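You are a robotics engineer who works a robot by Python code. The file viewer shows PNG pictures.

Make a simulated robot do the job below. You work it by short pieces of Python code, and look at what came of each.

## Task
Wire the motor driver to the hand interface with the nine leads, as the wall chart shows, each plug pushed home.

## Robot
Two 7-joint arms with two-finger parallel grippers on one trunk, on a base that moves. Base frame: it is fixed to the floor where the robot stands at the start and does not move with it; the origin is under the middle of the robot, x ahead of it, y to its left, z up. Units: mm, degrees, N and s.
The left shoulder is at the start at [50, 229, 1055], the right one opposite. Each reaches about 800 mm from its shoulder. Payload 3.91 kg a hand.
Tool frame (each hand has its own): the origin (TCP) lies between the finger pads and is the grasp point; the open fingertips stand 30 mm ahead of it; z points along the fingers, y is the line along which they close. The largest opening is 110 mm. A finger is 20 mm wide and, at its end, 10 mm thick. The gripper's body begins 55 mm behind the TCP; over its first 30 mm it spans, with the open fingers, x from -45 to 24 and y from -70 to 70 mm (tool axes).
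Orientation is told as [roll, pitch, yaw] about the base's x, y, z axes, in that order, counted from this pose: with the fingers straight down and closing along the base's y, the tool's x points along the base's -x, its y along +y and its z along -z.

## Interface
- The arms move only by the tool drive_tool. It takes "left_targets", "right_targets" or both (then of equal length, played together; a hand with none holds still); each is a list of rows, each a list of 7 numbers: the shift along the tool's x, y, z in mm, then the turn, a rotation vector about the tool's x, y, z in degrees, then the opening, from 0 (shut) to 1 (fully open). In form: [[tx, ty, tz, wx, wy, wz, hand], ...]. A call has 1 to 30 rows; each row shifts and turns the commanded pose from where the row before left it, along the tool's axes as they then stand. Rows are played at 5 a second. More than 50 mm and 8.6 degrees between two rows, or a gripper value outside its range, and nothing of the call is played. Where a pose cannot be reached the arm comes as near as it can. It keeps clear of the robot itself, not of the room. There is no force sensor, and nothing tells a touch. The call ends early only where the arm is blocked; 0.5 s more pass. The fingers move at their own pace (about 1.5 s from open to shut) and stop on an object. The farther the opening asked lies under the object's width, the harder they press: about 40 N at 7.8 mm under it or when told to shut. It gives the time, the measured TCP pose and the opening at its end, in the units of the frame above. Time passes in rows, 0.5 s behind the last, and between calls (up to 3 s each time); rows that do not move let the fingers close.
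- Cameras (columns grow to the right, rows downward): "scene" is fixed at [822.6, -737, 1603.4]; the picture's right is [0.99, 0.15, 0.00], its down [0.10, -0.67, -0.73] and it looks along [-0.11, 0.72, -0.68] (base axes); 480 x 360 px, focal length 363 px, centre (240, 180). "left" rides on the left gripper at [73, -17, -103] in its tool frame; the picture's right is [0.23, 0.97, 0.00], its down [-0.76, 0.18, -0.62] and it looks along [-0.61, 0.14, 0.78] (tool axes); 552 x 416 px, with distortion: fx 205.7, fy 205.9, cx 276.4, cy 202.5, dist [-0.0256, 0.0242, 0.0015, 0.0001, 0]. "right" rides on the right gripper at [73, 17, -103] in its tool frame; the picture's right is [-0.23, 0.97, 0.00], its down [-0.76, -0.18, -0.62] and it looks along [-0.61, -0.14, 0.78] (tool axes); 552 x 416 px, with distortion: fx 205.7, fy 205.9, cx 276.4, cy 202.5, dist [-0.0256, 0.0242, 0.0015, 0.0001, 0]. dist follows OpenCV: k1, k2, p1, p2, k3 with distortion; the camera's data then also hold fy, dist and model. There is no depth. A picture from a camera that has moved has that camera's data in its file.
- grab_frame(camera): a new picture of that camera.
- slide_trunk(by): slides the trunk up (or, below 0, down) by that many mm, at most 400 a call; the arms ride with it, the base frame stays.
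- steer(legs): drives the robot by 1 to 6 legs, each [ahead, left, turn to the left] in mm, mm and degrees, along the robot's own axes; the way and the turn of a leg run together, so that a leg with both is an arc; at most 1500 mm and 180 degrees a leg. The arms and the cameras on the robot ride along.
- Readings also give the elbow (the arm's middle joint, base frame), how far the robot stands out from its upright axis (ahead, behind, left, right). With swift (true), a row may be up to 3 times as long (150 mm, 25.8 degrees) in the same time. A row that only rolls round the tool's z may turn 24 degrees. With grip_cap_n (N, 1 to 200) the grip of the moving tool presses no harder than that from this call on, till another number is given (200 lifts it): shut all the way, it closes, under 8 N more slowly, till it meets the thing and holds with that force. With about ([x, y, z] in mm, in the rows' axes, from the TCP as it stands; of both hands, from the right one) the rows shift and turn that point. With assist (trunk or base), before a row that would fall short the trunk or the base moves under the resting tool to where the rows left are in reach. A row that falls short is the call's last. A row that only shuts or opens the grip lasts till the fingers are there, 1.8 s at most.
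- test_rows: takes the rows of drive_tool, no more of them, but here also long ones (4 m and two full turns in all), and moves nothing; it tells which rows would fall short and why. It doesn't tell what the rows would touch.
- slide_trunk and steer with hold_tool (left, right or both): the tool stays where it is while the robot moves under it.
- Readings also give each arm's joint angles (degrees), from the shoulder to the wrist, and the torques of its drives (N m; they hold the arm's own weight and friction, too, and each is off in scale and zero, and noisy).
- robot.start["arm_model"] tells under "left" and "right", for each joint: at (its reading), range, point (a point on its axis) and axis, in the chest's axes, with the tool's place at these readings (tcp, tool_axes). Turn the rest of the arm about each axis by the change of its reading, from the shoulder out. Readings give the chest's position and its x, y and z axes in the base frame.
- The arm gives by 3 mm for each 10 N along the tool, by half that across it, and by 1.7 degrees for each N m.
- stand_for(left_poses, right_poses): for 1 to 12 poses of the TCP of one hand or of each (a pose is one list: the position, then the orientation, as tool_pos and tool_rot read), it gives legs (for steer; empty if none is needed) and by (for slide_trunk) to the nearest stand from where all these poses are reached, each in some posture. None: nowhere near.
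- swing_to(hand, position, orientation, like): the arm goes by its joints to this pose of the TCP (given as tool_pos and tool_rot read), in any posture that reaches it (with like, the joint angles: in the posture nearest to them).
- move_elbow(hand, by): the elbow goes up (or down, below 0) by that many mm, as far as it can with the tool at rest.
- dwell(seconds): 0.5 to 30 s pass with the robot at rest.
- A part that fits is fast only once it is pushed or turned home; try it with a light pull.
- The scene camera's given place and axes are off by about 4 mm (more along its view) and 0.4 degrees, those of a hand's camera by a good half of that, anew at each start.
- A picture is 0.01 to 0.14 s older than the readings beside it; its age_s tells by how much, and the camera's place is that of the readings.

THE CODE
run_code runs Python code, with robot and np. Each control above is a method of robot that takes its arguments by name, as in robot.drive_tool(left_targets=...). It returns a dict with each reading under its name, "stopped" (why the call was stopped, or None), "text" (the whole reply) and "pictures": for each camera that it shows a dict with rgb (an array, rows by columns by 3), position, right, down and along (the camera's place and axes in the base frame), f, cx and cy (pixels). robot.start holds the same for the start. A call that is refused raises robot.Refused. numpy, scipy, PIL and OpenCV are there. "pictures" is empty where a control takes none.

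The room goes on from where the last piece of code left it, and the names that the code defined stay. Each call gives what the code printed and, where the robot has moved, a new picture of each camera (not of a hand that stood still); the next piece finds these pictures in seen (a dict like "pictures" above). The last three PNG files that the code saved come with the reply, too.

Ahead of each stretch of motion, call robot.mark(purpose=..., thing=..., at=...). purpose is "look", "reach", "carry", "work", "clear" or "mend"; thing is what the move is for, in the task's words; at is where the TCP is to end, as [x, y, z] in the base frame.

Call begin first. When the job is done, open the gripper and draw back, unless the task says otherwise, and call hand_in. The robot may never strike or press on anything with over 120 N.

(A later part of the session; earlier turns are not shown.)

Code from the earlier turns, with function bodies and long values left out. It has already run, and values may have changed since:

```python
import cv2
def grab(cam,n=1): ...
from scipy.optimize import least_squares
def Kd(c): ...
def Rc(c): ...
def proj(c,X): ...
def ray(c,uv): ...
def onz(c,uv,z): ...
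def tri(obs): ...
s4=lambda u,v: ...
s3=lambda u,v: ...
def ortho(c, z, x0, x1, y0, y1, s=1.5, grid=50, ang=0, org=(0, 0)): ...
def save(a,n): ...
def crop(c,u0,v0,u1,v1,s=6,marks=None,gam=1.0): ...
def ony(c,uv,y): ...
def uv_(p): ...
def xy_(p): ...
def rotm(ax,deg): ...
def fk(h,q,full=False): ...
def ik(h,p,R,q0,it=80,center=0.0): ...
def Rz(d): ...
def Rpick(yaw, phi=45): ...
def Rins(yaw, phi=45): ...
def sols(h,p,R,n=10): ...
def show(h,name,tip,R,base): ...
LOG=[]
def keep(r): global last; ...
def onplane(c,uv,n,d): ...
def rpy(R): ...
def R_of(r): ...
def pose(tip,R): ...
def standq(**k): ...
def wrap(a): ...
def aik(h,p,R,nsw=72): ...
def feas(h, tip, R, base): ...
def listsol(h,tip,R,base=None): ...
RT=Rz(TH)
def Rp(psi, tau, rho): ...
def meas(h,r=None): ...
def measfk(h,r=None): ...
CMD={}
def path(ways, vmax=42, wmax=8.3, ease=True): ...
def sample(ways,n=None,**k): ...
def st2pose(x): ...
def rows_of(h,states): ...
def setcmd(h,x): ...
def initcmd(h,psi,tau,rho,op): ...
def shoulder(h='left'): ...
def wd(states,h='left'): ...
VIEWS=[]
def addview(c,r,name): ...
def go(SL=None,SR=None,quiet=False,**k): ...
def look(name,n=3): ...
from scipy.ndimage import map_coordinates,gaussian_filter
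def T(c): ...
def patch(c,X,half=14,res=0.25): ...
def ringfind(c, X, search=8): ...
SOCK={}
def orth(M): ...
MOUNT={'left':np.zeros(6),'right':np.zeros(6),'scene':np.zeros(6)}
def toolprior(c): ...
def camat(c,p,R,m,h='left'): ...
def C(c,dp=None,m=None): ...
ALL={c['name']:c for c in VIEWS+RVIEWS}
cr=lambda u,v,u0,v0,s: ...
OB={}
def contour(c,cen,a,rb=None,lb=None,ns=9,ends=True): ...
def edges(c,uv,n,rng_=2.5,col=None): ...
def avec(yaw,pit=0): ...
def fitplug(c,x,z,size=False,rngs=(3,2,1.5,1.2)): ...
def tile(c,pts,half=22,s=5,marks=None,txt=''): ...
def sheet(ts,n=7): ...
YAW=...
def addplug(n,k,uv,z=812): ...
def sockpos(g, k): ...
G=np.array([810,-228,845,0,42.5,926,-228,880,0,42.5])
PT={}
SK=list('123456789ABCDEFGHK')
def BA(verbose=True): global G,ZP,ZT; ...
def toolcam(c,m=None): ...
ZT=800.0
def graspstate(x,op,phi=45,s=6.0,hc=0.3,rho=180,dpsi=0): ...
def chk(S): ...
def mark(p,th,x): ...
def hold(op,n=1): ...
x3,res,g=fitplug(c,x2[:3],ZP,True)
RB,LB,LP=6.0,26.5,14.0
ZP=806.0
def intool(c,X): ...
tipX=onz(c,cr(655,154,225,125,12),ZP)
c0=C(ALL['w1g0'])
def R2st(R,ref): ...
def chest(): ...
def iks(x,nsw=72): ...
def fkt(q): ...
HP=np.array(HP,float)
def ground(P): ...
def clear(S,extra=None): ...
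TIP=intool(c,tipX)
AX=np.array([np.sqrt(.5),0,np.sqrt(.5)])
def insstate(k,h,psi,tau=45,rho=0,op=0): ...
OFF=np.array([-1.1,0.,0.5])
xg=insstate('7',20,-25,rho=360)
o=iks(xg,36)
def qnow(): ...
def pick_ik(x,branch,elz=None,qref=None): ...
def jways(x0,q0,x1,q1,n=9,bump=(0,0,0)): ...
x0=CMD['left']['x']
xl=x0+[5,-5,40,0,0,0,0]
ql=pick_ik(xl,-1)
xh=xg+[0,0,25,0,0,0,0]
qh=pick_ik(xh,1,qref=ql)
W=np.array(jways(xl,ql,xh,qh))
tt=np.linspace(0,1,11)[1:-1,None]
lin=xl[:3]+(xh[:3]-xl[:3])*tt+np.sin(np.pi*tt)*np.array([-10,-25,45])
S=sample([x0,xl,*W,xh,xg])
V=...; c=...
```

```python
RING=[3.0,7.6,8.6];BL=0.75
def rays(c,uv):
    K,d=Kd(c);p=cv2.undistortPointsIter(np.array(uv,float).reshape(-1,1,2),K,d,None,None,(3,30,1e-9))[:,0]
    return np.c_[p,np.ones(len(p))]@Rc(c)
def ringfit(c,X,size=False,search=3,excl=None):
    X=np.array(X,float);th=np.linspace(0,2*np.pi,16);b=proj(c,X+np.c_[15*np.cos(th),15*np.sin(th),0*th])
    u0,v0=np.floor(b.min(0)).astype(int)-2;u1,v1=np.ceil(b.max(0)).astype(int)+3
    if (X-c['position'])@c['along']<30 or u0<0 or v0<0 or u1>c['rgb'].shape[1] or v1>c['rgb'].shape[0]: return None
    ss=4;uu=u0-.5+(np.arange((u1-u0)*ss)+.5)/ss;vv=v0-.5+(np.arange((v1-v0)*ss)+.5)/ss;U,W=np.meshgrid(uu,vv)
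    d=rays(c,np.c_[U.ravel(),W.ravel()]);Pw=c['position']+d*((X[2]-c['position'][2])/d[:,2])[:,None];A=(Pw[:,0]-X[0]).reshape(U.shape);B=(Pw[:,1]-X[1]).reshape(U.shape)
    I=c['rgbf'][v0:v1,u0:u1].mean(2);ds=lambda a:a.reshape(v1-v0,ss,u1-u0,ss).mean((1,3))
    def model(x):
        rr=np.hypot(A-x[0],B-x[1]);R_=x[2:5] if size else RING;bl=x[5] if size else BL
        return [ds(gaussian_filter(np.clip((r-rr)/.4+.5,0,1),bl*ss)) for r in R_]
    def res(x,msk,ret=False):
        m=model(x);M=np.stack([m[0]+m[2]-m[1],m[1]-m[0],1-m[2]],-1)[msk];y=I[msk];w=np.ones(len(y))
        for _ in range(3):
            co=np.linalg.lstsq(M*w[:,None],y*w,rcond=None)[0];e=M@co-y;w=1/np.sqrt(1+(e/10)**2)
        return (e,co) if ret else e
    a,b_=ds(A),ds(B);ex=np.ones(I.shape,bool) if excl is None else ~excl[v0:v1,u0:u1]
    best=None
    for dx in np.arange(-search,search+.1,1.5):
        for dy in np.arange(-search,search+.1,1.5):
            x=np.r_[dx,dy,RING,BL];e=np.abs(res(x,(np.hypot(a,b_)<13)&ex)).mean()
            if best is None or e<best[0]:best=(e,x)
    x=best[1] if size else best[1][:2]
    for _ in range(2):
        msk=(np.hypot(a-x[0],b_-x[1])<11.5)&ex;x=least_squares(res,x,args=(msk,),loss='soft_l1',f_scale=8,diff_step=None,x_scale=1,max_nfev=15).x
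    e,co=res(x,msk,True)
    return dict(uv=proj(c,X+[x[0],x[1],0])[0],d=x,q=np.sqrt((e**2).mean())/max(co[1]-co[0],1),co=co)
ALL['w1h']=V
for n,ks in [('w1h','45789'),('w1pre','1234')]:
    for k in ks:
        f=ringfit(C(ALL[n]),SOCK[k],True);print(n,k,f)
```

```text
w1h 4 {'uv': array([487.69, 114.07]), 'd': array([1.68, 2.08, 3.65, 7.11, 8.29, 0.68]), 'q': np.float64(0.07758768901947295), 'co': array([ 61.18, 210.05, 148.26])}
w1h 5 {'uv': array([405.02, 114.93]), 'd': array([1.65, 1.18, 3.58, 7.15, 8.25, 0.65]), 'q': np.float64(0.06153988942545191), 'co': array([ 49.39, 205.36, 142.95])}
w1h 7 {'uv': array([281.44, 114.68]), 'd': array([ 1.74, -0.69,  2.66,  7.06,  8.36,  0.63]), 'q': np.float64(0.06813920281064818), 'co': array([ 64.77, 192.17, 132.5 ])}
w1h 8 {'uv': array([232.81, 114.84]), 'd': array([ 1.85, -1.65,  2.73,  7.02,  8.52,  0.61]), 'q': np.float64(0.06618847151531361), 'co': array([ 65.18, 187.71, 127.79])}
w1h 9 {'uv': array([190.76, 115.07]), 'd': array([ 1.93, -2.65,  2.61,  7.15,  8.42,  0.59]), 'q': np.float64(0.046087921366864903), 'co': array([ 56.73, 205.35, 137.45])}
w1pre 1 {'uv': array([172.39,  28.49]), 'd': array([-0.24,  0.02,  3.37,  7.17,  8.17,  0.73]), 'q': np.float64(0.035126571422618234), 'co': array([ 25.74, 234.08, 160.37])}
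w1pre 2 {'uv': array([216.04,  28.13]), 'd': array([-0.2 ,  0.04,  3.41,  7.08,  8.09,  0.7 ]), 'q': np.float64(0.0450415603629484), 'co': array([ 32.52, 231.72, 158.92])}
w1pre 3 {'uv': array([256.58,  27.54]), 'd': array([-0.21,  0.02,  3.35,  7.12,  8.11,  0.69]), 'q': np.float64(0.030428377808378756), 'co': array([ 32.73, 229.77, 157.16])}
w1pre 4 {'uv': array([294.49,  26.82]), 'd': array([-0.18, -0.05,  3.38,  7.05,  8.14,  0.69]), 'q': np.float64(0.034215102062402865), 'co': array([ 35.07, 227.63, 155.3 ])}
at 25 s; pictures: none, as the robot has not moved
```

```python
BL=0.66
def setring(k):
    global RING
    RING=[3.4 if SK.index(k)%9<5 else 2.65,7.1,8.25]
def addsock(n,ks,qmax=0.12,search=3,show=True,excl=None):
    c=C(ALL[n]);o=[]
    for k in ks:
        setring(k);f=ringfit(c,SOCK[k],search=search,excl=excl)
        if f is None:continue
        ok=f['q']<qmax and f['co'][1]-f['co'][0]>40
        if ok:OB[n,k]=f['uv']
        o.append('%s%s(%.1f,%.1f q%.2f)'%(k,'' if ok else '-X',*f['d'][:2],f['q']))
    if show:print(n,' '.join(o))
addsock('w1h','45789');addsock('w1pre','123456789',search=1.5);ALL['w1h']['sg']=.12;ALL['w1pre']['sg']=.15
BA()
```

```text
w1h 4(1.7,2.1 q0.08) 5(1.6,1.2 q0.07) 7(1.7,-0.7 q0.06) 8(1.8,-1.7 q0.05) 9(1.9,-2.7 q0.04)
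w1pre 1(-0.3,0.0 q0.04) 2(-0.2,0.0 q0.05) 3(-0.2,0.0 q0.04) 4(-0.2,-0.0 q0.04) 5(-0.2,0.0 q0.04) 6(-0.2,0.0 q0.04) 7(-0.1,-0.0 q0.05) 8(-0.1,0.1 q0.07) 9(-0.1,-0.0 q0.06)
left [ 1.66  2.66 -0.88  0.02  0.05  0.19] [0.38 0.32 0.83 0.07 0.04 0.05] 
scene [  1.01   5.87 -11.13   0.27  -0.05  -0.19] 
G [ 809.18 -228.55  840.27   -0.19   42.03  924.29 -228.96  875.32   -0.2    42.03] [0.58 0.33 0.78 0.07 0.05 0.79 0.49 0.91 0.12 0.06] 
ZP 807.347129614299 0.7978517935217307 ZT 800.5672742796077 chi 149.49048165733763 274
w1pre rms 0.21 [-0.31 -0.22  0.28  0.01 -0.02 -0.04] []
L3 rms 0.17 [-0.05  0.06  0.04 -0.01 -0.    0.03] []
L2 rms 0.22 [-0.09 -0.21  0.03 -0.04  0.    0.03] [('FL', [-0.2, -0.9])]
R2 rms 0.17 [-0.51  0.31  0.37  0.03  0.02  0.03] []
S rms 0.28 None [('y0', [0.4, 0.7]), ('FR', [-0.7, -1.1])]
R0 rms 0.24 [ 0.25 -0.39 -0.37 -0.03 -0.   -0.03] []
L0 rms 0.67 [ 0.28  0.16  0.13  0.01 -0.01 -0.01] [('FL', [0.5, 2.0])]
w1g0 rms 0.11 [-0.38  0.49  0.54 -0.02  0.   -0.  ] []
w1h rms 0.03 [ 0.79 -0.26 -0.94  0.01 -0.01 -0.02] []
at 25 s; pictures: none, as the robot has not moved
```

```python
for n,k in [('w1pre','o0'),('w1pre','o1'),('w1pre','p0'),('w1pre','k0'),('L0','g0'),('L0','g1'),('L0','u0'),('L3','y1'),('L2','g0'),('L2','u0')]:
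    print(n,k,fitplug(C(ALL[n]),[*PT[k],YAW[k]],807,True))
BIG='gorby'
RS={'s':5.9,'b':7.0}
def zplug(k,zt=None): return (ZT if zt is None else zt)+RS['b' if k[0] in BIG else 's']
def BA(verbose=True,fixed=False):
    global G,ZT
    names=sorted({n for n,k in OB if n!='S'});pk=sorted({k for n,k in OB if k not in SK})
    for k in pk:
        if k not in PT: n=[n for n,kk in OB if kk==k][0];PT[k]=onz(C(ALL[n]),OB[n,k],zplug(k))[:2]
    by={}
    for (n,k),uv in OB.items(): by.setdefault(n,[]).append((k,uv))
    x0=np.r_[MOUNT['left'],MOUNT['right'],MOUNT['scene'],G,0,ZT,np.ravel([PT[k] for k in pk]),np.ravel([ALL[n].get('dp',np.zeros(6)) for n in names])]
    o1=30;o2=o1+2*len(pk)
    def f(x,det=False):
        m={'left':x[:6],'right':x[6:12],'scene':x[12:18]};g=x[18:28];res=[];D={}
        for n,L in by.items():
            c=ALL[n]
            if n=='S':cc=C(c,m=m['scene'])
            else: j=o2+6*names.index(n);cc=C(c,x[j:j+6],m[c.get('hand','left')])
            Xs=[];sg=[]
            for k,uv in L:
                if k in SK: Xs.append(sockpos(g,k));sg.append(c.get('sg',.3 if k in SK[9:] else .2))
                else: j=o1+2*pk.index(k);cn=k in('FL','FR','BL','BR');Xs.append([x[j],x[j+1],x[29] if cn else zplug(k,x[29])+x[28]]);sg.append(.8 if cn else c.get('sgp',.3))
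            e=proj(cc,Xs)-np.array([uv for k,uv in L]);D[n]=([k for k,_ in L],e);e=(e/np.array(sg)[:,None]).ravel()
            res.append(np.sign(e)*np.sqrt(2*4*(np.sqrt(1+e*e/4)-1)))
        if det:return D
        sm=np.array([2.3,2.3,2.3,.25,.25,.25])
        res+=[m['left']/sm,m['right']/sm,m['scene']/np.array([5,6,6,.4,.4,.4]),(x[o2:].reshape(-1,6)/np.array([.5,.5,.5,.05,.05,.05])).ravel(),[x[28]/.2,(g[4]-42)/.01,(g[9]-42)/.01,(g[3]-g[8])/.02]]
        return np.concatenate(res)
    r=least_squares(f,x0,x_scale='jac',max_nfev=15);x=r.x;sd=np.sqrt(np.diag(np.linalg.inv(r.jac.T@r.jac)))
    MOUNT['left'],MOUNT['right'],MOUNT['scene']=x[:6],x[6:12],x[12:18];G=x[18:28];ZT=x[29]+x[28]
    for i,k in enumerate(pk):PT[k]=x[o1+2*i:o1+2*i+2]
    for i,n in enumerate(names):ALL[n]['dp']=x[o2+6*i:o2+6*i+6]
    for k in SK: SOCK[k]=sockpos(G,k)
    print('left',x[:6],sd[:6],'\nG',G,'\nZT',ZT,sd[29],'chi',2*r.cost,len(r.fun)-len(x))
    if verbose:
        for n,(ks,e) in f(x,True).items(): print(n,'rms %.2f'%np.sqrt((e**2).mean()),ALL[n].get('dp'),[(k,np.round(a,1).tolist()) for k,a in zip(ks,e) if np.abs(a).max()>.7])
ALL['w1g']=[v for v in VIEWS if v['name']=='w1g'][0]
RB,LB=5.8,27
for n in('w1g','w1g0','w1pre'):
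  for k in('w0','k0','k1')+(('w1',) if n!='w1g' else ()):
    if (n,k)==('w1pre','w0'):continue
    c=C(ALL[n]);x_,res,g=fitplug(c,[*PT[k],YAW[k]],zplug(k),True);OB[n,k]=proj(c,[x_[0],x_[1],zplug(k)])[0];ALL[n]['sgp']=.2
BA(False)
cg=C(ALL['w1g']);X=onz(cg,cr(655,154,225,125,12),zplug('w'));TIP=intool(cg,X);print('TIP',TIP,ALL['w1g']['dp'])
c=C(ALL['w1h']);print('tip-socket',c['tp']+c['tR']@TIP-SOCK['7'],'off',c['tp']-CMD['left']['p'])
tc=toolcam(V);m=proj(tc,[TIP,TIP-LP*AX,TIP-(LP+LB)*AX]);m2=contour(tc,TIP-(LP+LB/2)*AX,AX)[0]
save(np.hstack([crop(ALL[n],255,128,300,215,14,np.vstack([m,m2]),g) for n,g in(('w1g',1),('w1h',.8))]),'a.png')
```

```text
w1pre o0 (array([ 629.29, -409.44,  101.26,    6.64,   26.58]), np.float64(0.053458627986982435), np.float64(34.1501352021742))
w1pre o1 (array([ 585.2 , -419.1 ,   98.74,    6.41,   29.45]), np.float64(0.07163804181507796), np.float64(31.954432209445077))
w1pre p0 (array([ 739.11, -547.36,  -27.11,    5.07,   28.54]), np.float64(0.08548819925686316), np.float64(16.937787992053096))
w1pre k0 (array([ 662.72, -300.63,  -66.34,    5.52,   27.46]), np.float64(0.048056746310021645), np.float64(40.95994812037543))
L0 g0 (array([ 545.38,   -6.63, -156.66,    6.83,   27.26]), np.float64(0.012309044918153014), np.float64(32.786575593101404))
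L0 g1 (array([ 536.19,   39.47, -161.05,    6.85,   26.9 ]), np.float64(0.00806488369862085), np.float64(33.03926391131272))
L0 u0 (array([531.57,  95.75, 176.9 ,   5.73,  23.86]), np.float64(0.012214262612413908), np.float64(29.482713752424345))
L3 y1 (array([ 511.54, -585.19,  -83.72,    6.17,   26.53]), np.float64(0.011344327792169246), np.float64(39.31084558640032))
L2 g0 (array([ 545.87,   -6.54, -156.02,    6.97,   27.48]), np.float64(0.014148387323580676), np.float64(23.082315060355754))
L2 u0 (array([529.23,  96.19, 177.44,   6.05,  27.64]), np.float64(0.014623224162552656), np.float64(28.999705012209606))
left [ 1.74  2.61 -0.86  0.04  0.06  0.19] [0.35 0.28 0.79 0.06 0.04 0.05] 
G [ 809.14 -228.59  840.33   -0.2    42.    924.15 -229.08  875.43   -0.2    42.  ] 
ZT 801.0385718026187 0.732578599360088 chi 145.63004114821257 282
TIP [18.38  0.37 49.32] [-0.31  0.18  0.55 -0.02  0.    0.01]
tip-socket [ 1.5   0.68 17.83] off [-0.75  0.44 -0.6 ]
at 25 s; pictures: a.png
```

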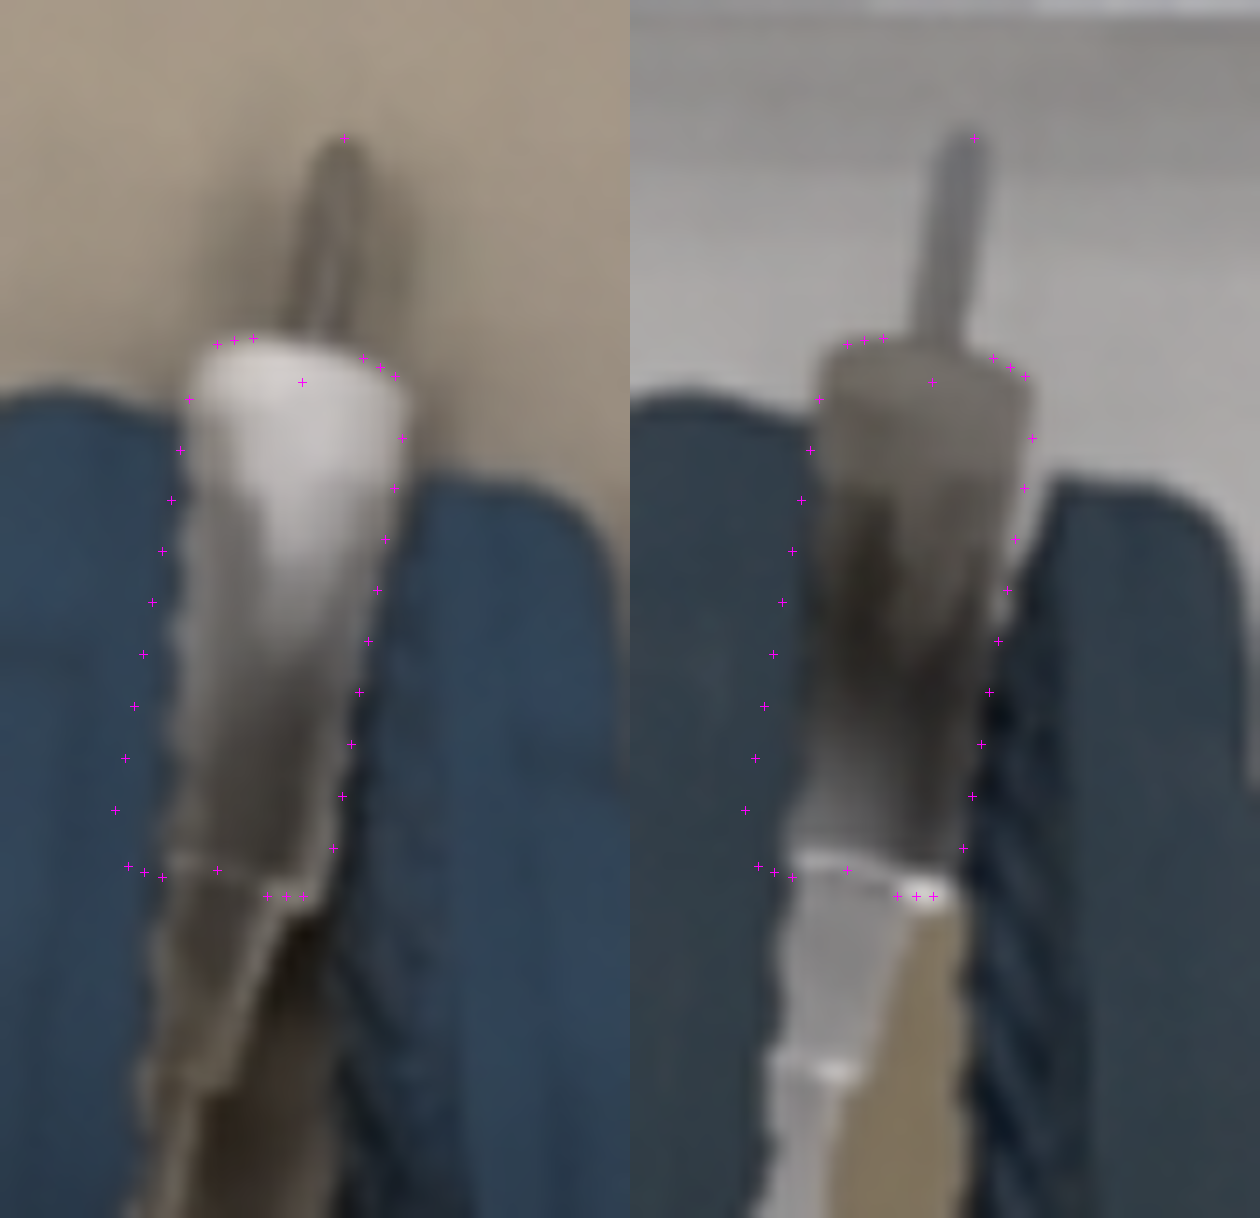

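```python
def loc(V,ks,search=3,qmax=.12):
    n=V['name'];ALL[n]=V;V['sg']=.12
    for key in [kk for kk in OB if kk[0]==n and kk[1] in SK]: del OB[key]
    addsock(n,ks,qmax,search)
    L=[(k,uv) for (m,k),uv in OB.items() if m==n and k in SK]
    if L:
        X=np.array([SOCK[k] for k,_ in L]);U=np.array([u for _,u in L])
        r=least_squares(lambda d:np.r_[((proj(C(V,d),X)-U)/.12).ravel(),d/np.array([.55,.55,.55,.05,.05,.05])],np.zeros(6),loss='soft_l1',f_scale=2.5);V['dp']=r.x
        print('  dp',r.x,'res px',np.abs(r.fun[:-6]*.12).max().round(2))
    return C(V)
def tipw(c): return c['tp']+c['tR']@TIP
def shift(d,op=None):
    x=CMD['left']['x'].copy();x[:3]+=d
    if op is not None:x[6]=op
    return x
def inspic(V,k,name='a.png',s=12,gam=.85):
    c=C(V);tc=toolcam(V);m=np.vstack([proj(tc,[TIP,TIP-LP*AX]),proj(c,[SOCK[k]]),proj(c,[np.r_[tipw(c)[:2],SOCK[k][2]]])])
    a=crop(V,235,110,325,200,s,m,gam);save(a,name);return a
TIP=np.array([18.5,0.0,49.4])
d=tipw(c)-SOCK['7'];print(d)
x1=shift(-d+[0,0,2.0]);S=np.array([x1+[0,0,6,0,0,0,0],x1])
mark('carry','white lead, first plug to driver socket 7',x1);go(S);V=look('w1n');c=loc(V,'4589');print('tip-socket',tipw(c)-SOCK['7']);inspic(V,'7')
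```

```text
[ 1.32  0.36 17.68]
t 25.5 cmd tip [ 808.84 -312.82  869.67  -25.     45.    360.      0.  ] err [-0.56 -0.03  0.02] [-2.17  1.14 -0.52] rot [ 0.17  0.03 -0.06] gap 10.3 
 q [77.5, 80.6, -103.7, 115.1, -151.0, 43.0, -106.4] chestz 1163.6 ["left joints allow a turn about the tool's z of: [70.0, -280.0]"]
w1n 4(-0.7,0.0 q0.08) 5(-0.7,0.1 q0.08) 8(-1.0,0.7 q0.08) 9(-1.2,1.2 q0.06)
  dp [ 0.18 -0.2   0.35 -0.05 -0.   -0.  ] res px 0.07
tip-socket [-0.55 -0.34  2.54]
at 26 s; pictures: scene, left, a.png
```

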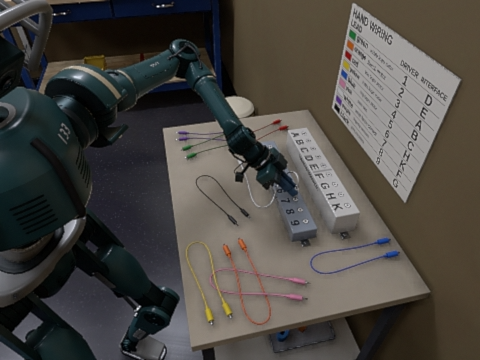

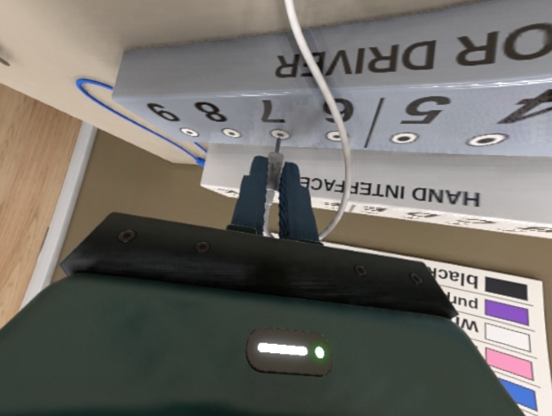

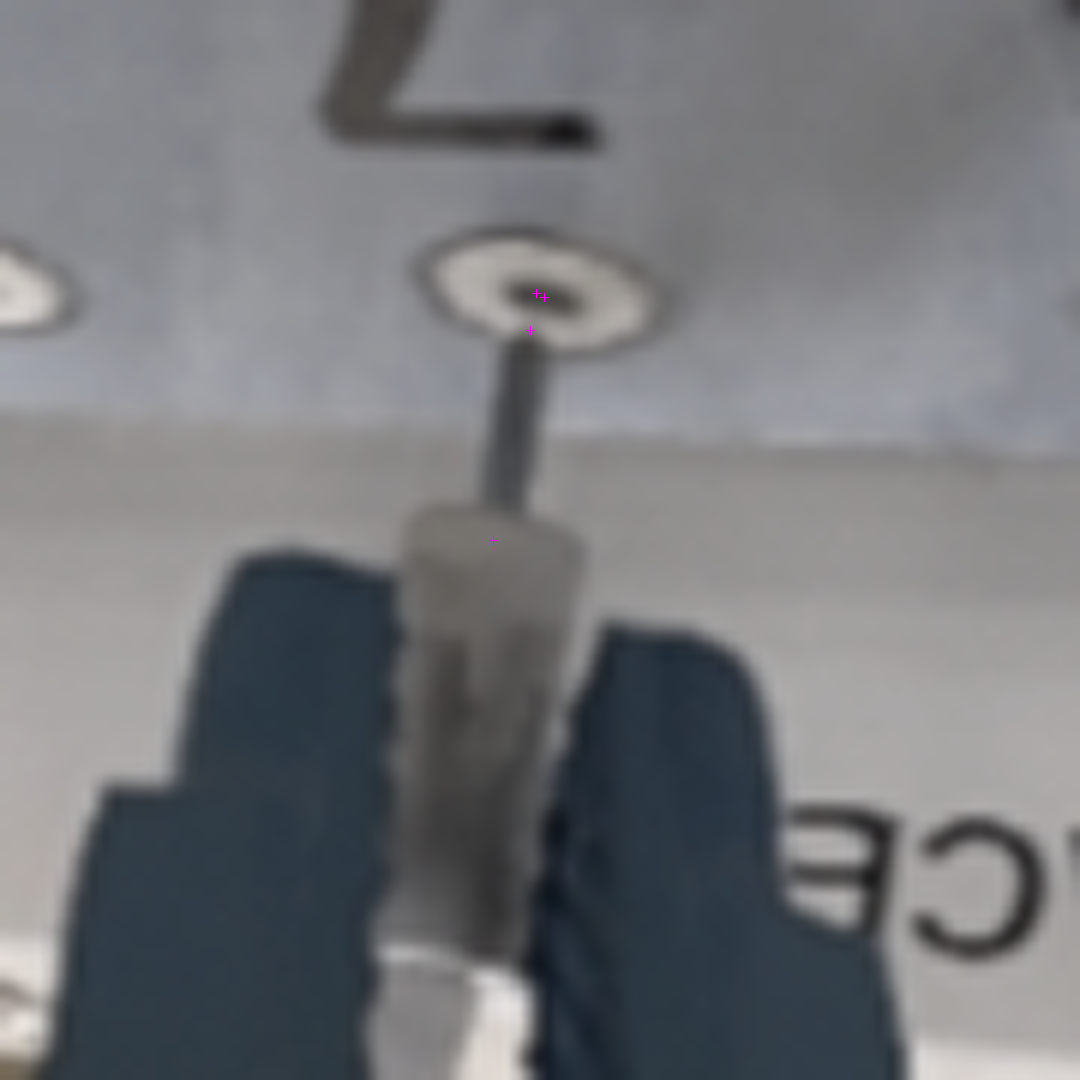

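```python
x1=shift([0.5,0.55,-8.5]);S=np.array([shift([0.5,0.55,-2]),shift([0.5,0.55,-5]),x1])
mark('work','white lead, first plug into driver socket 7',x1);go(S);V=look('w1i');c=loc(V,'4589');print('tip-socket',tipw(c)-SOCK['7']);inspic(V,'7');print(last['left_joint torques'],LOG[-2]['left_joint torques'])
```

```text
t 26.4 cmd tip [ 809.34 -312.27  861.17  -25.     45.    360.      0.  ] err [-0.3   0.51  0.42] [-2.33  0.97  1.25] rot [ 0.13 -0.39 -0.02] gap 10.3 
 q [76.3, 80.1, -103.8, 114.4, -153.0, 42.3, -104.8] chestz 1163.7 ["left joints allow a turn about the tool's z of: [70.0, -280.0]"]
w1i 4(-0.6,0.3 q0.10) 5(-0.8,0.5 q0.08) 8(-1.2,1.7 q0.09) 9(-1.5,2.5 q0.06)
  dp [-0.31 -0.74  0.6  -0.07  0.    0.01] res px 0.07
tip-socket [ 0.02 -0.08 -4.06]
[6.01, 1.68, 5.08, 0.58, -0.13, -0.14, -0.07] [7.33, 1.66, 6.42, 0.56, -0.4, -0.22, -0.05]
at 26 s; pictures: scene, left, a.png
```

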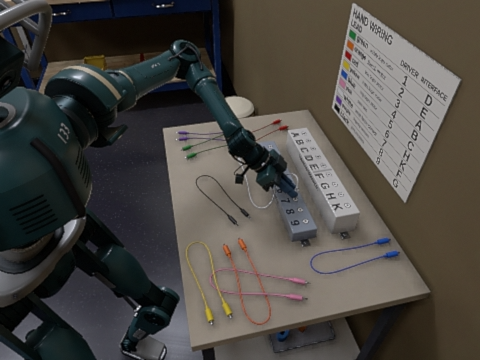

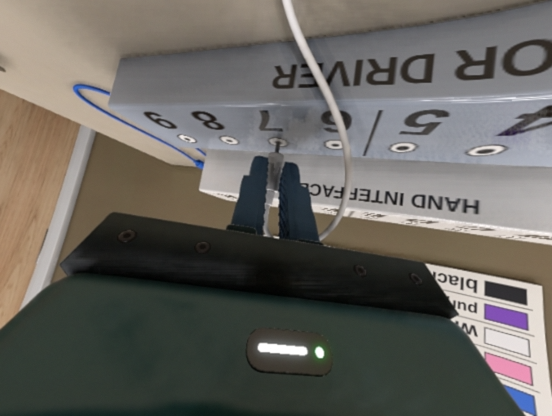

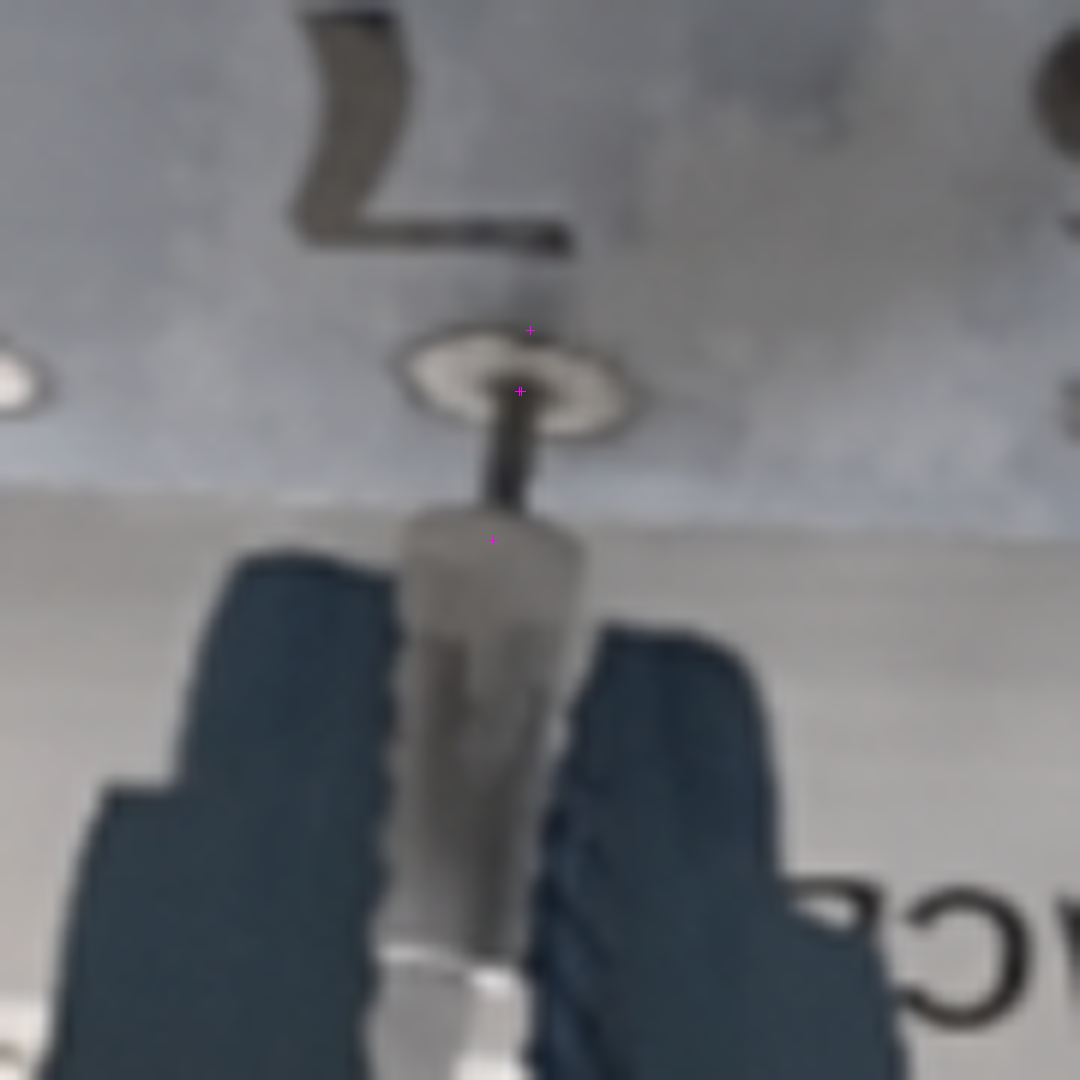

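```python
hd=avec(-25)
x1=shift(hd*1.0+[0,0,-12.5]);S=np.array([shift(hd*0.3+[0,0,-4]),shift(hd*0.6+[0,0,-8]),shift(hd*0.8+[0,0,-11]),x1])
mark('work','white lead, first plug into driver socket 7',x1);go(S);V=look('w1s');c=loc(V,'4589',qmax=.15);print('tip-socket',tipw(c)-SOCK['7']);inspic(V,'7');print(last['left_joint torques'])
```

```text
t 27.6 cmd tip [ 810.25 -312.69  848.67  -25.     45.    360.      0.  ] err [-1.46  0.82  5.72] [-2.45  0.01  4.23] rot [-0.02 -0.54  0.01] gap 10.3 
 q [74.9, 79.3, -104.0, 113.4, -155.1, 41.5, -102.8] chestz 1163.3 ["left joints allow a turn about the tool's z of: [80.0, -280.0]"]
w1s 4(-0.2,0.7 q0.09) 5(-0.2,0.7 q0.08) 8(-0.3,1.2 q0.08) 9(-0.7,1.7 q0.08)
  dp [-0.22 -0.8   0.22 -0.04  0.   -0.02] res px 0.1
tip-socket [  0.18  -0.3  -13.12]
[4.57, 0.9, 3.48, -0.25, 0.08, -0.1, -0.01]
at 28 s; pictures: scene, left, a.png
```

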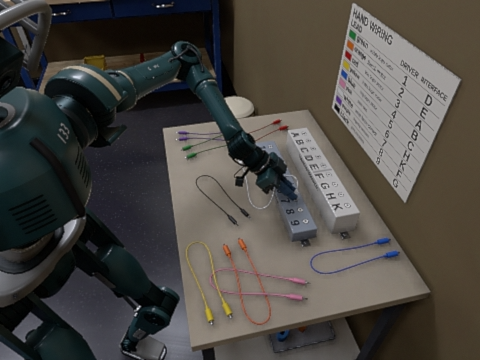

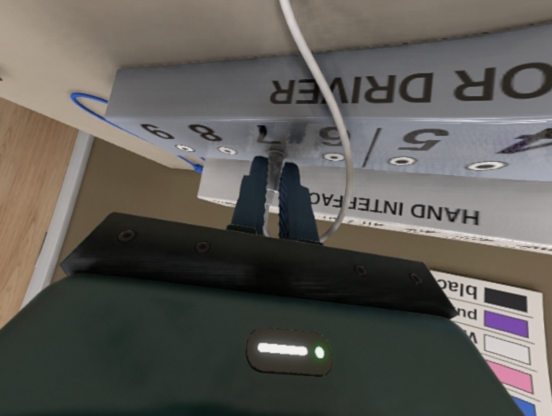

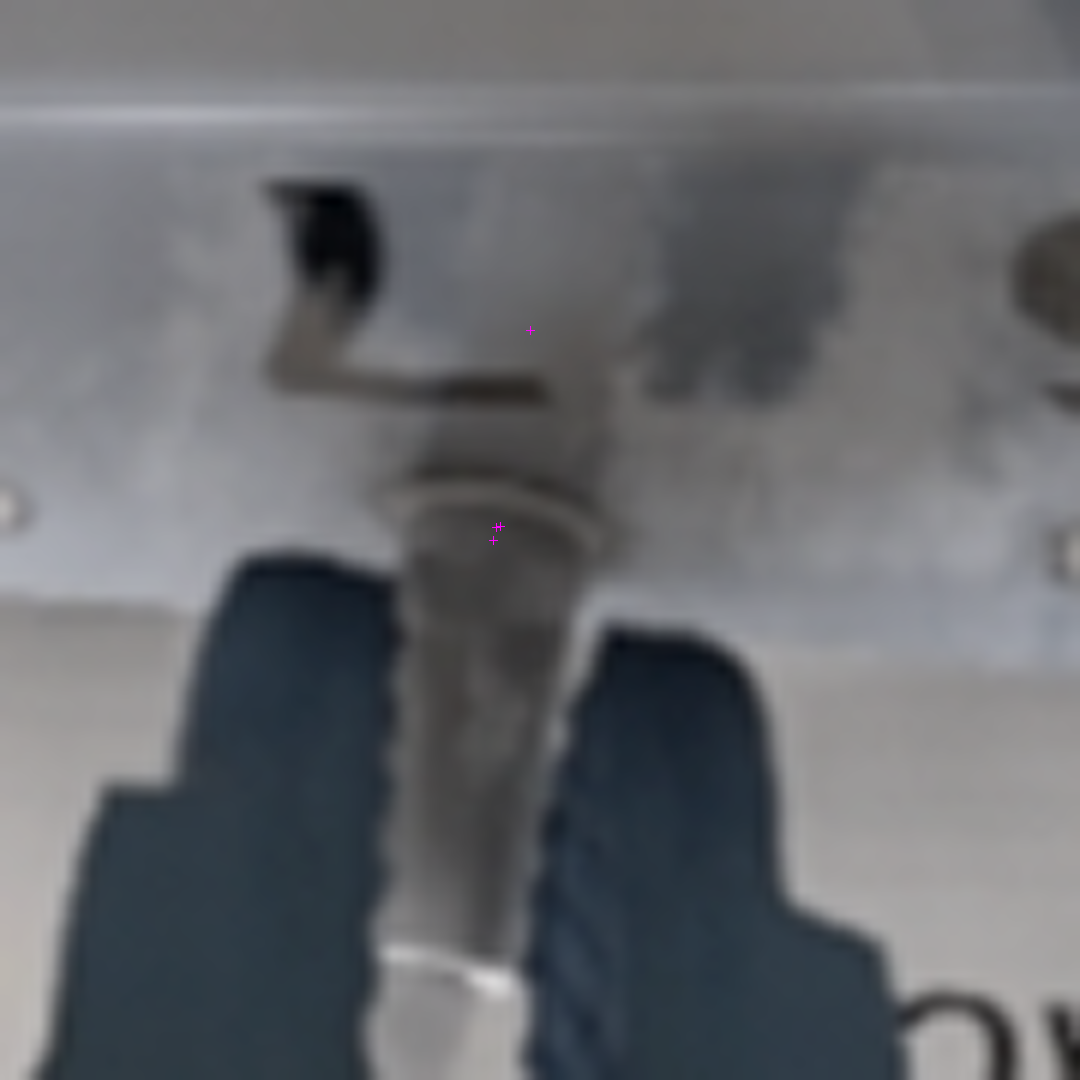

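```python
def force(r1,r0):
    p,R,ps,axs=fk('left',r1['left_joint angles'],True);X=p+R@TIP;J=np.cross(axs,X-ps)/1000
    dt=np.array(r1['left_joint torques'])-np.array(r0['left_joint torques']);w=1/np.array([.35,.3,.3,.2,.08,.08,.04])
    F=np.linalg.lstsq(J*w[:,None],dt*w,rcond=None)[0];return chest()[1]@F   # force of the hand on the world, table frame
rfree=ALL['w1n']['r']
print(force(ALL['w1i']['r'],rfree),force(last,rfree))
x1=shift(hd*0.7+[0,0,-3]);go(np.array([x1]));V=look('w1s2');c=loc(V,'4589',qmax=.15);print('tip-socket',tipw(c)-SOCK['7'],force(last,rfree));inspic(V,'7')
```

```text
[-0.38  0.13 -2.54] [ 2.67 -1.51 -8.67]
t 28.0 cmd tip [ 810.88 -312.99  845.67  -25.     45.    360.      0.  ] err [-2.27  1.51  6.42] [-3.62  0.82  6.62] rot [-0.19 -0.57 -0.03] gap 10.3 
 q [74.6, 79.1, -104.0, 113.2, -155.6, 41.3, -102.3] chestz 1164.0 ["left joints allow a turn about the tool's z of: [80.0, -280.0]"]
w1s2 4(-3.1,-1.6 q0.10) 5(-3.1,-0.6 q0.09) 8(-3.0,2.3 q0.08) 9(-3.1,3.5 q0.08)
  dp [-0.25 -0.23  1.23  0.   -0.    0.  ] res px 0.07
tip-socket [  0.23  -0.28 -14.24] [  6.06  -3.21 -13.97]
at 28 s; pictures: scene, a.png
```

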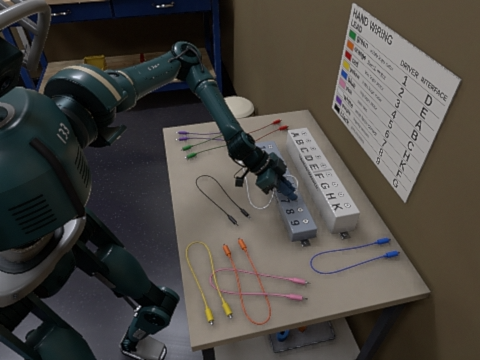

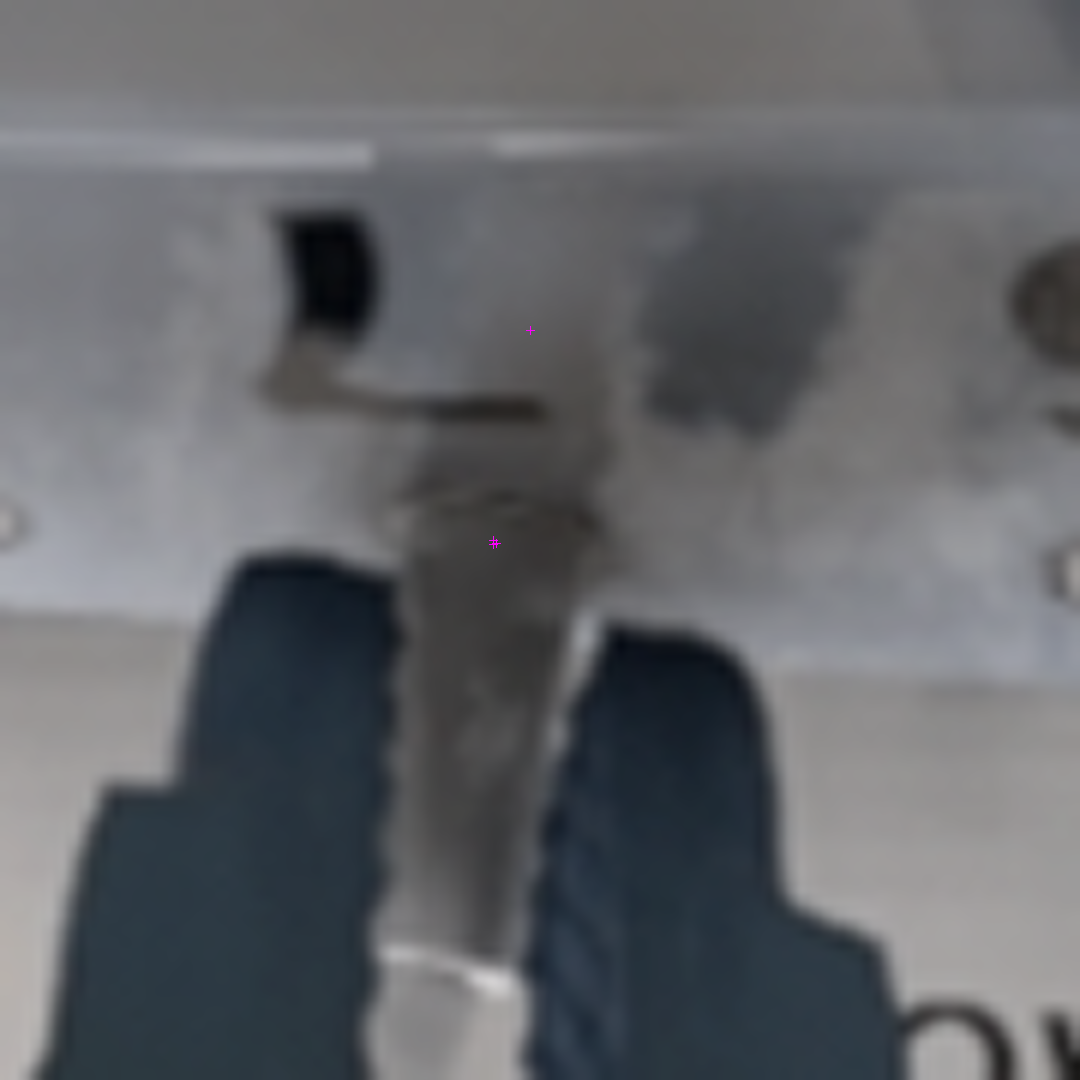

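```python
x1=shift(-hd*1.7+[0,0,9.0]);go(np.array([shift(-hd*1.0+[0,0,5]),x1]));V=look('w1p');c=loc(V,'4589',qmax=.15);print('tip-socket',tipw(c)-SOCK['7'],force(last,rfree));inspic(V,'7')
```

```text
t 28.6 cmd tip [ 809.34 -312.27  854.67  -25.     45.    360.      0.  ] err [-0.32  0.74 -2.28] [ 0.03 -0.09 -0.95] rot [ 0.19 -0.09  0.01] gap 10.3 
 q [75.0, 79.4, -103.8, 113.5, -154.3, 41.7, -103.5] chestz 1164.2 ["left joints allow a turn about the tool's z of: [70.0, -280.0]"]
w1p 4(-0.5,0.5 q0.09) 5(-0.6,0.5 q0.08) 8(-1.1,1.2 q0.08) 9(-1.4,2.0 q0.07)
  dp [ 0.12 -0.61  0.31 -0.08 -0.   -0.01] res px 0.13
tip-socket [  0.25  -0.34 -14.19] [-5.08  3.96  7.89]
at 29 s; pictures: scene, a.png
```

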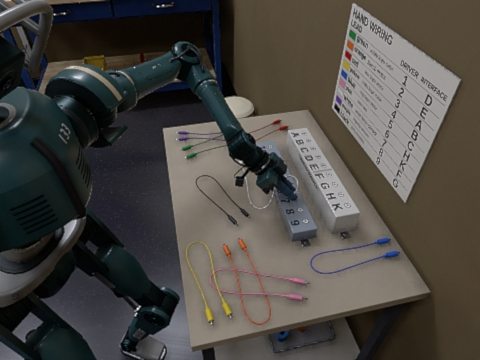

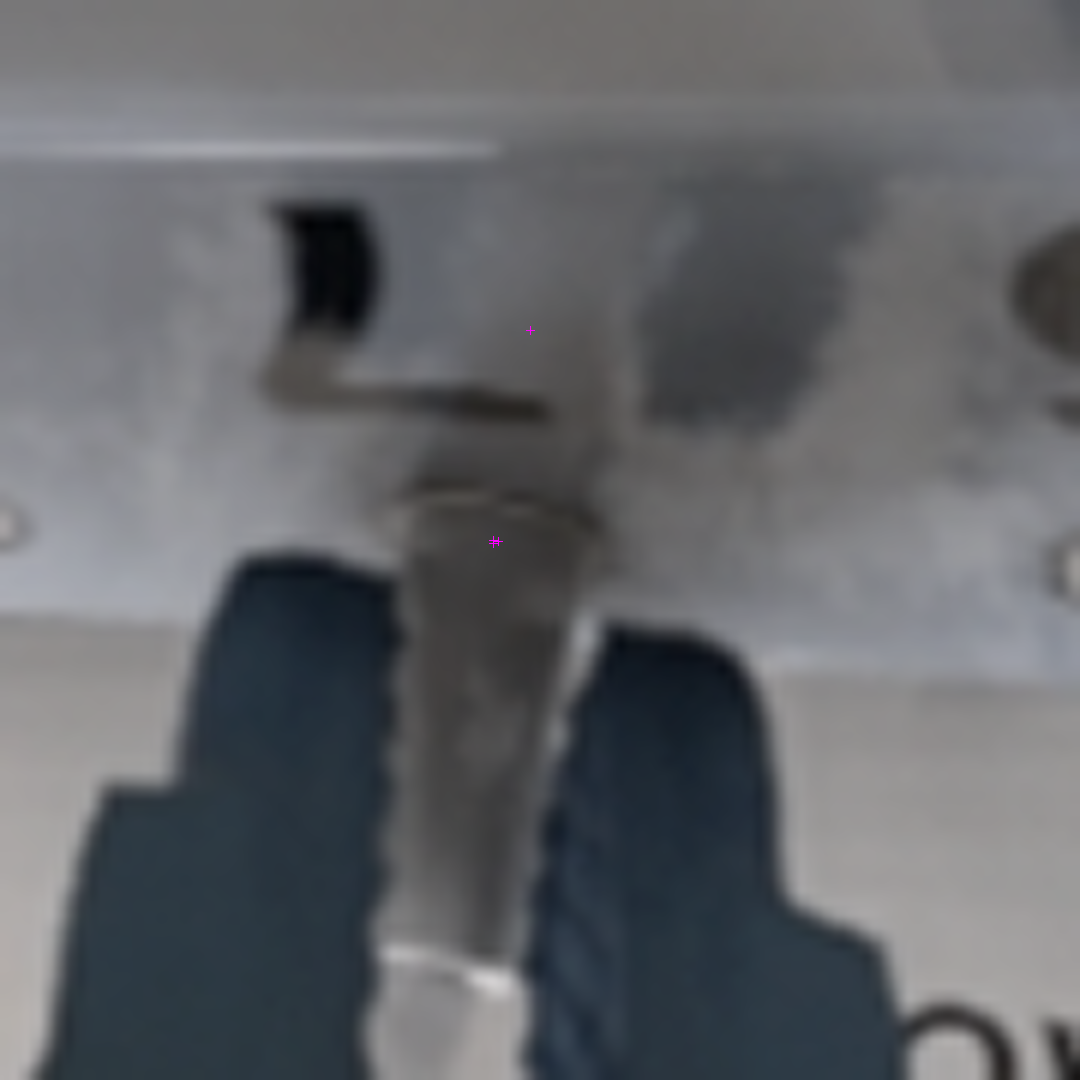

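```python
Sc=grab('scene',4);cs=C(Sc)
save(crop(Sc,200,130,320,220,10),'a.png')
print(onz(cs,cr(535,432,150,90,6),807),onz(cs,cr(600,590,150,90,6),803))
for psi,tau in [(-85,-45),(-85,-35),(-100,-45)]:
    x=np.array([680,-108,808,psi,tau,0,30]);o=iks(x,48);print(psi,tau);print(np.round(o).astype(int))
```

```text
[697.71 -75.83 807.  ] [ 703.2  -202.56  803.  ]
-85 -45
[[  45   71  -73  103 -125  111  161  138  516  -81    4]
 [  62   72  -95  103 -119  106  165  153  517  -56    7]
 [  79   70 -116  103 -114  100  167  169  514  -31    5]
 [  92   67 -132  103 -109   95  169  186  508   -8    3]
 [ 101   62 -145  103 -104   89  171  204  499   14    1]
 [  45   71  -73  103   55 -111  -19  138  516  -81    4]
 [  62   72  -95  103   61 -106  -15  153  517  -56    9]
 [  79   70 -116  103   66 -100  -13  169  514  -31   15]
 [  92   67 -132  103   71  -95  -11  186  508   -8   15]
 [ 101   62 -145  103   76  -89   -9  204  499   14    2]
 [ -66  145    0  103   99  -60   -7  290  407   86    0]]
-85 -35
[[  10   69  -28  107 -131  111  152   87  515 -115    4]
 [  20   74  -43  107 -126  106  156   98  523  -88    9]
 [  40   77  -67  107 -120  101  159  111  527  -61   13]
 [  68   78  -98  107 -116   96  162  126  528  -34   10]
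 [  92   76 -127  107 -111   90  165  142  526   -9    7]
 [ 107   71 -145  107 -107   85  167  159  519   16    2]
 [  10   69  -28  107   49 -111  -28   87  515 -115    4]
 [  20   74  -43  107   54 -106  -24   98  523  -88    9]
 [  40   77  -67  107   60 -101  -21  111  527  -61   14]
 [  68   78  -98  107   64  -96  -18  126  528  -34   19]
 [  92   76 -127  107   69  -90  -15  142  526   -9   20]
 [ 107   71 -145  107   73  -85  -13  159  519   16    2]
 [ -59  125    8  107  -95   67  170  215  481   76    2]
 [ -58  131    3  107  -90   61  170  234  462   91    2]
 [ -58  137   -2  107  -86   54  170  253  441  103    2]
 [ -59  143   -6  107  -81   48  169  270  418  111    3]
 [ -59  125    8  107   85  -67  -10  215  481   76    7]
 [ -58  131    3  107   90  -61  -10  234  462   91    8]
 [ -58  137   -2  107   94  -54  -10  253  441  103    8]
 [ -59  143   -6  107   99  -48  -11  270  418  111    4]]
-100 -45
[[  19   70  -46  111 -142  113  147  102  515 -110    2]
 [  35   73  -66  111 -136  109  152  118  521  -83    6]
 [  56   75  -91  111 -130  104  157  135  522  -57   11]
 [  78   73 -116  111 -125   99  161  153  520  -32   11]
 [  93   70 -135  111 -121   94  164  172  515   -7    8]
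 [  19   70  -46  111   38 -113  -33  102  515 -110    2]
 [  35   73  -66  111   44 -109  -28  118  521  -83    6]
 [  56   75  -91  111   50 -104  -23  135  522  -57   11]
 [  78   73 -116  111   55  -99  -19  153  520  -32   16]
 [  93   70 -135  111   59  -94  -16  172  515   -7   12]
 [ -66  132    9  111   74  -71   -6  251  456   69    0]
 [ -65  138    4  111   78  -65   -4  269  434   82    1]
 [ -64  145   -1  111   82  -59   -3  286  409   91    2]]
at 29 s; pictures: a.png
```

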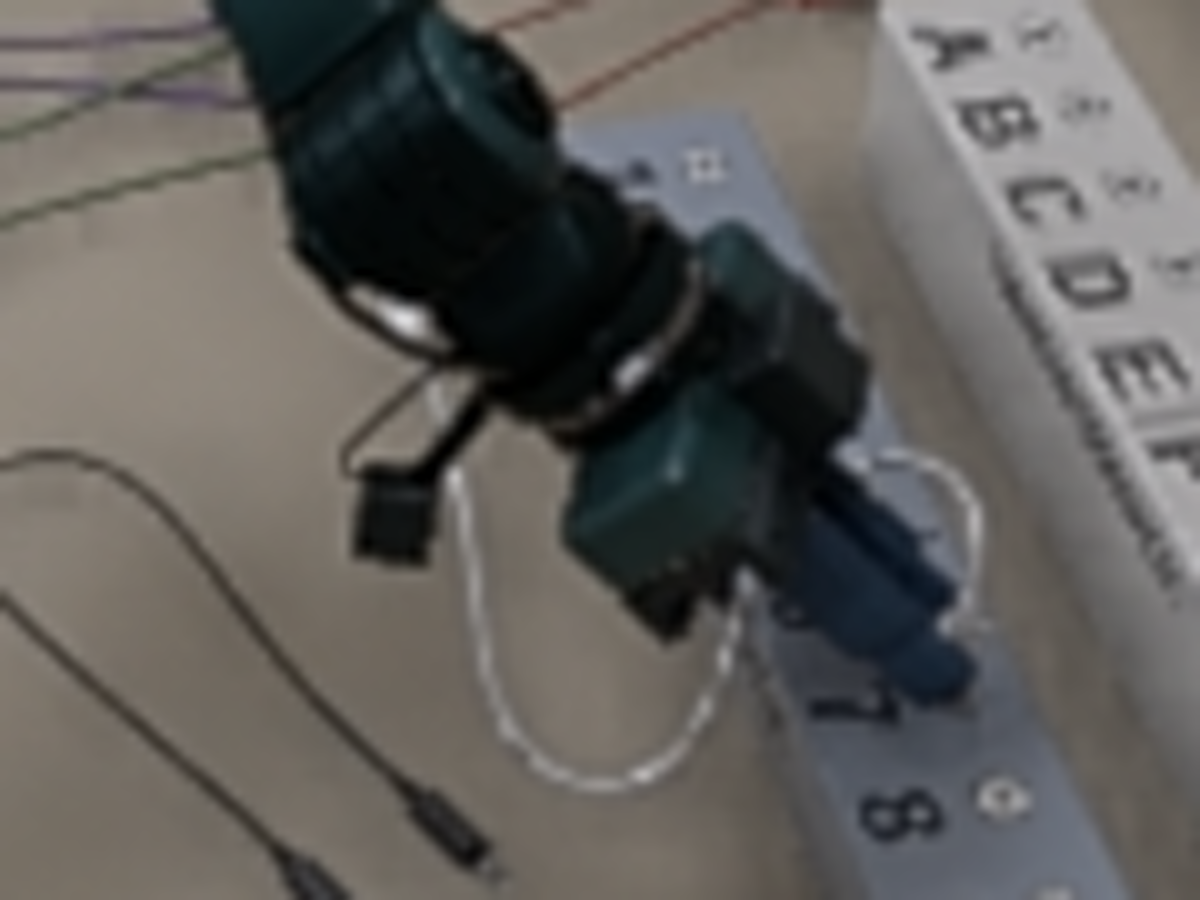

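```python
def retreat_states(back=55,up=25,op=24):
    x=CMD['left']['x'].copy();z=Rp(*x[3:6])[:,2]
    a=x.copy();a[6]=op
    b=a.copy();b[:3]-=z*18
    c_=a.copy();c_[:3]-=z*back;c_[2]+=up;c_[6]=32
    return np.vstack([a]),np.vstack([b,sample([b,c_],vmax=30)])
A,B=retreat_states();S=np.vstack([A,B])
mark('clear','white lead, first plug',S[-1]);go(S);V=look('w1r')
Sc=grab('scene',3);save(crop(Sc,170,110,380,260,7),'b.png');save(crop(V,120,0,440,240,4),'a.png')
```

```text
t 30.1 cmd tip [ 774.09 -295.83  918.56  -25.     45.    360.     32.  ] err [-1.01 -0.54  1.03] [-0.66 -0.13  1.65] rot [ 0.  -0.  -0.1] gap 32.1 
 q [79.9, 89.6, -98.8, 126.5, -144.1, 48.9, -112.7] chestz 1164.5 ["left joints allow a turn about the tool's z of: [60.0, -280.0]"]
at 30 s; pictures: scene, left, b.png, a.png
```

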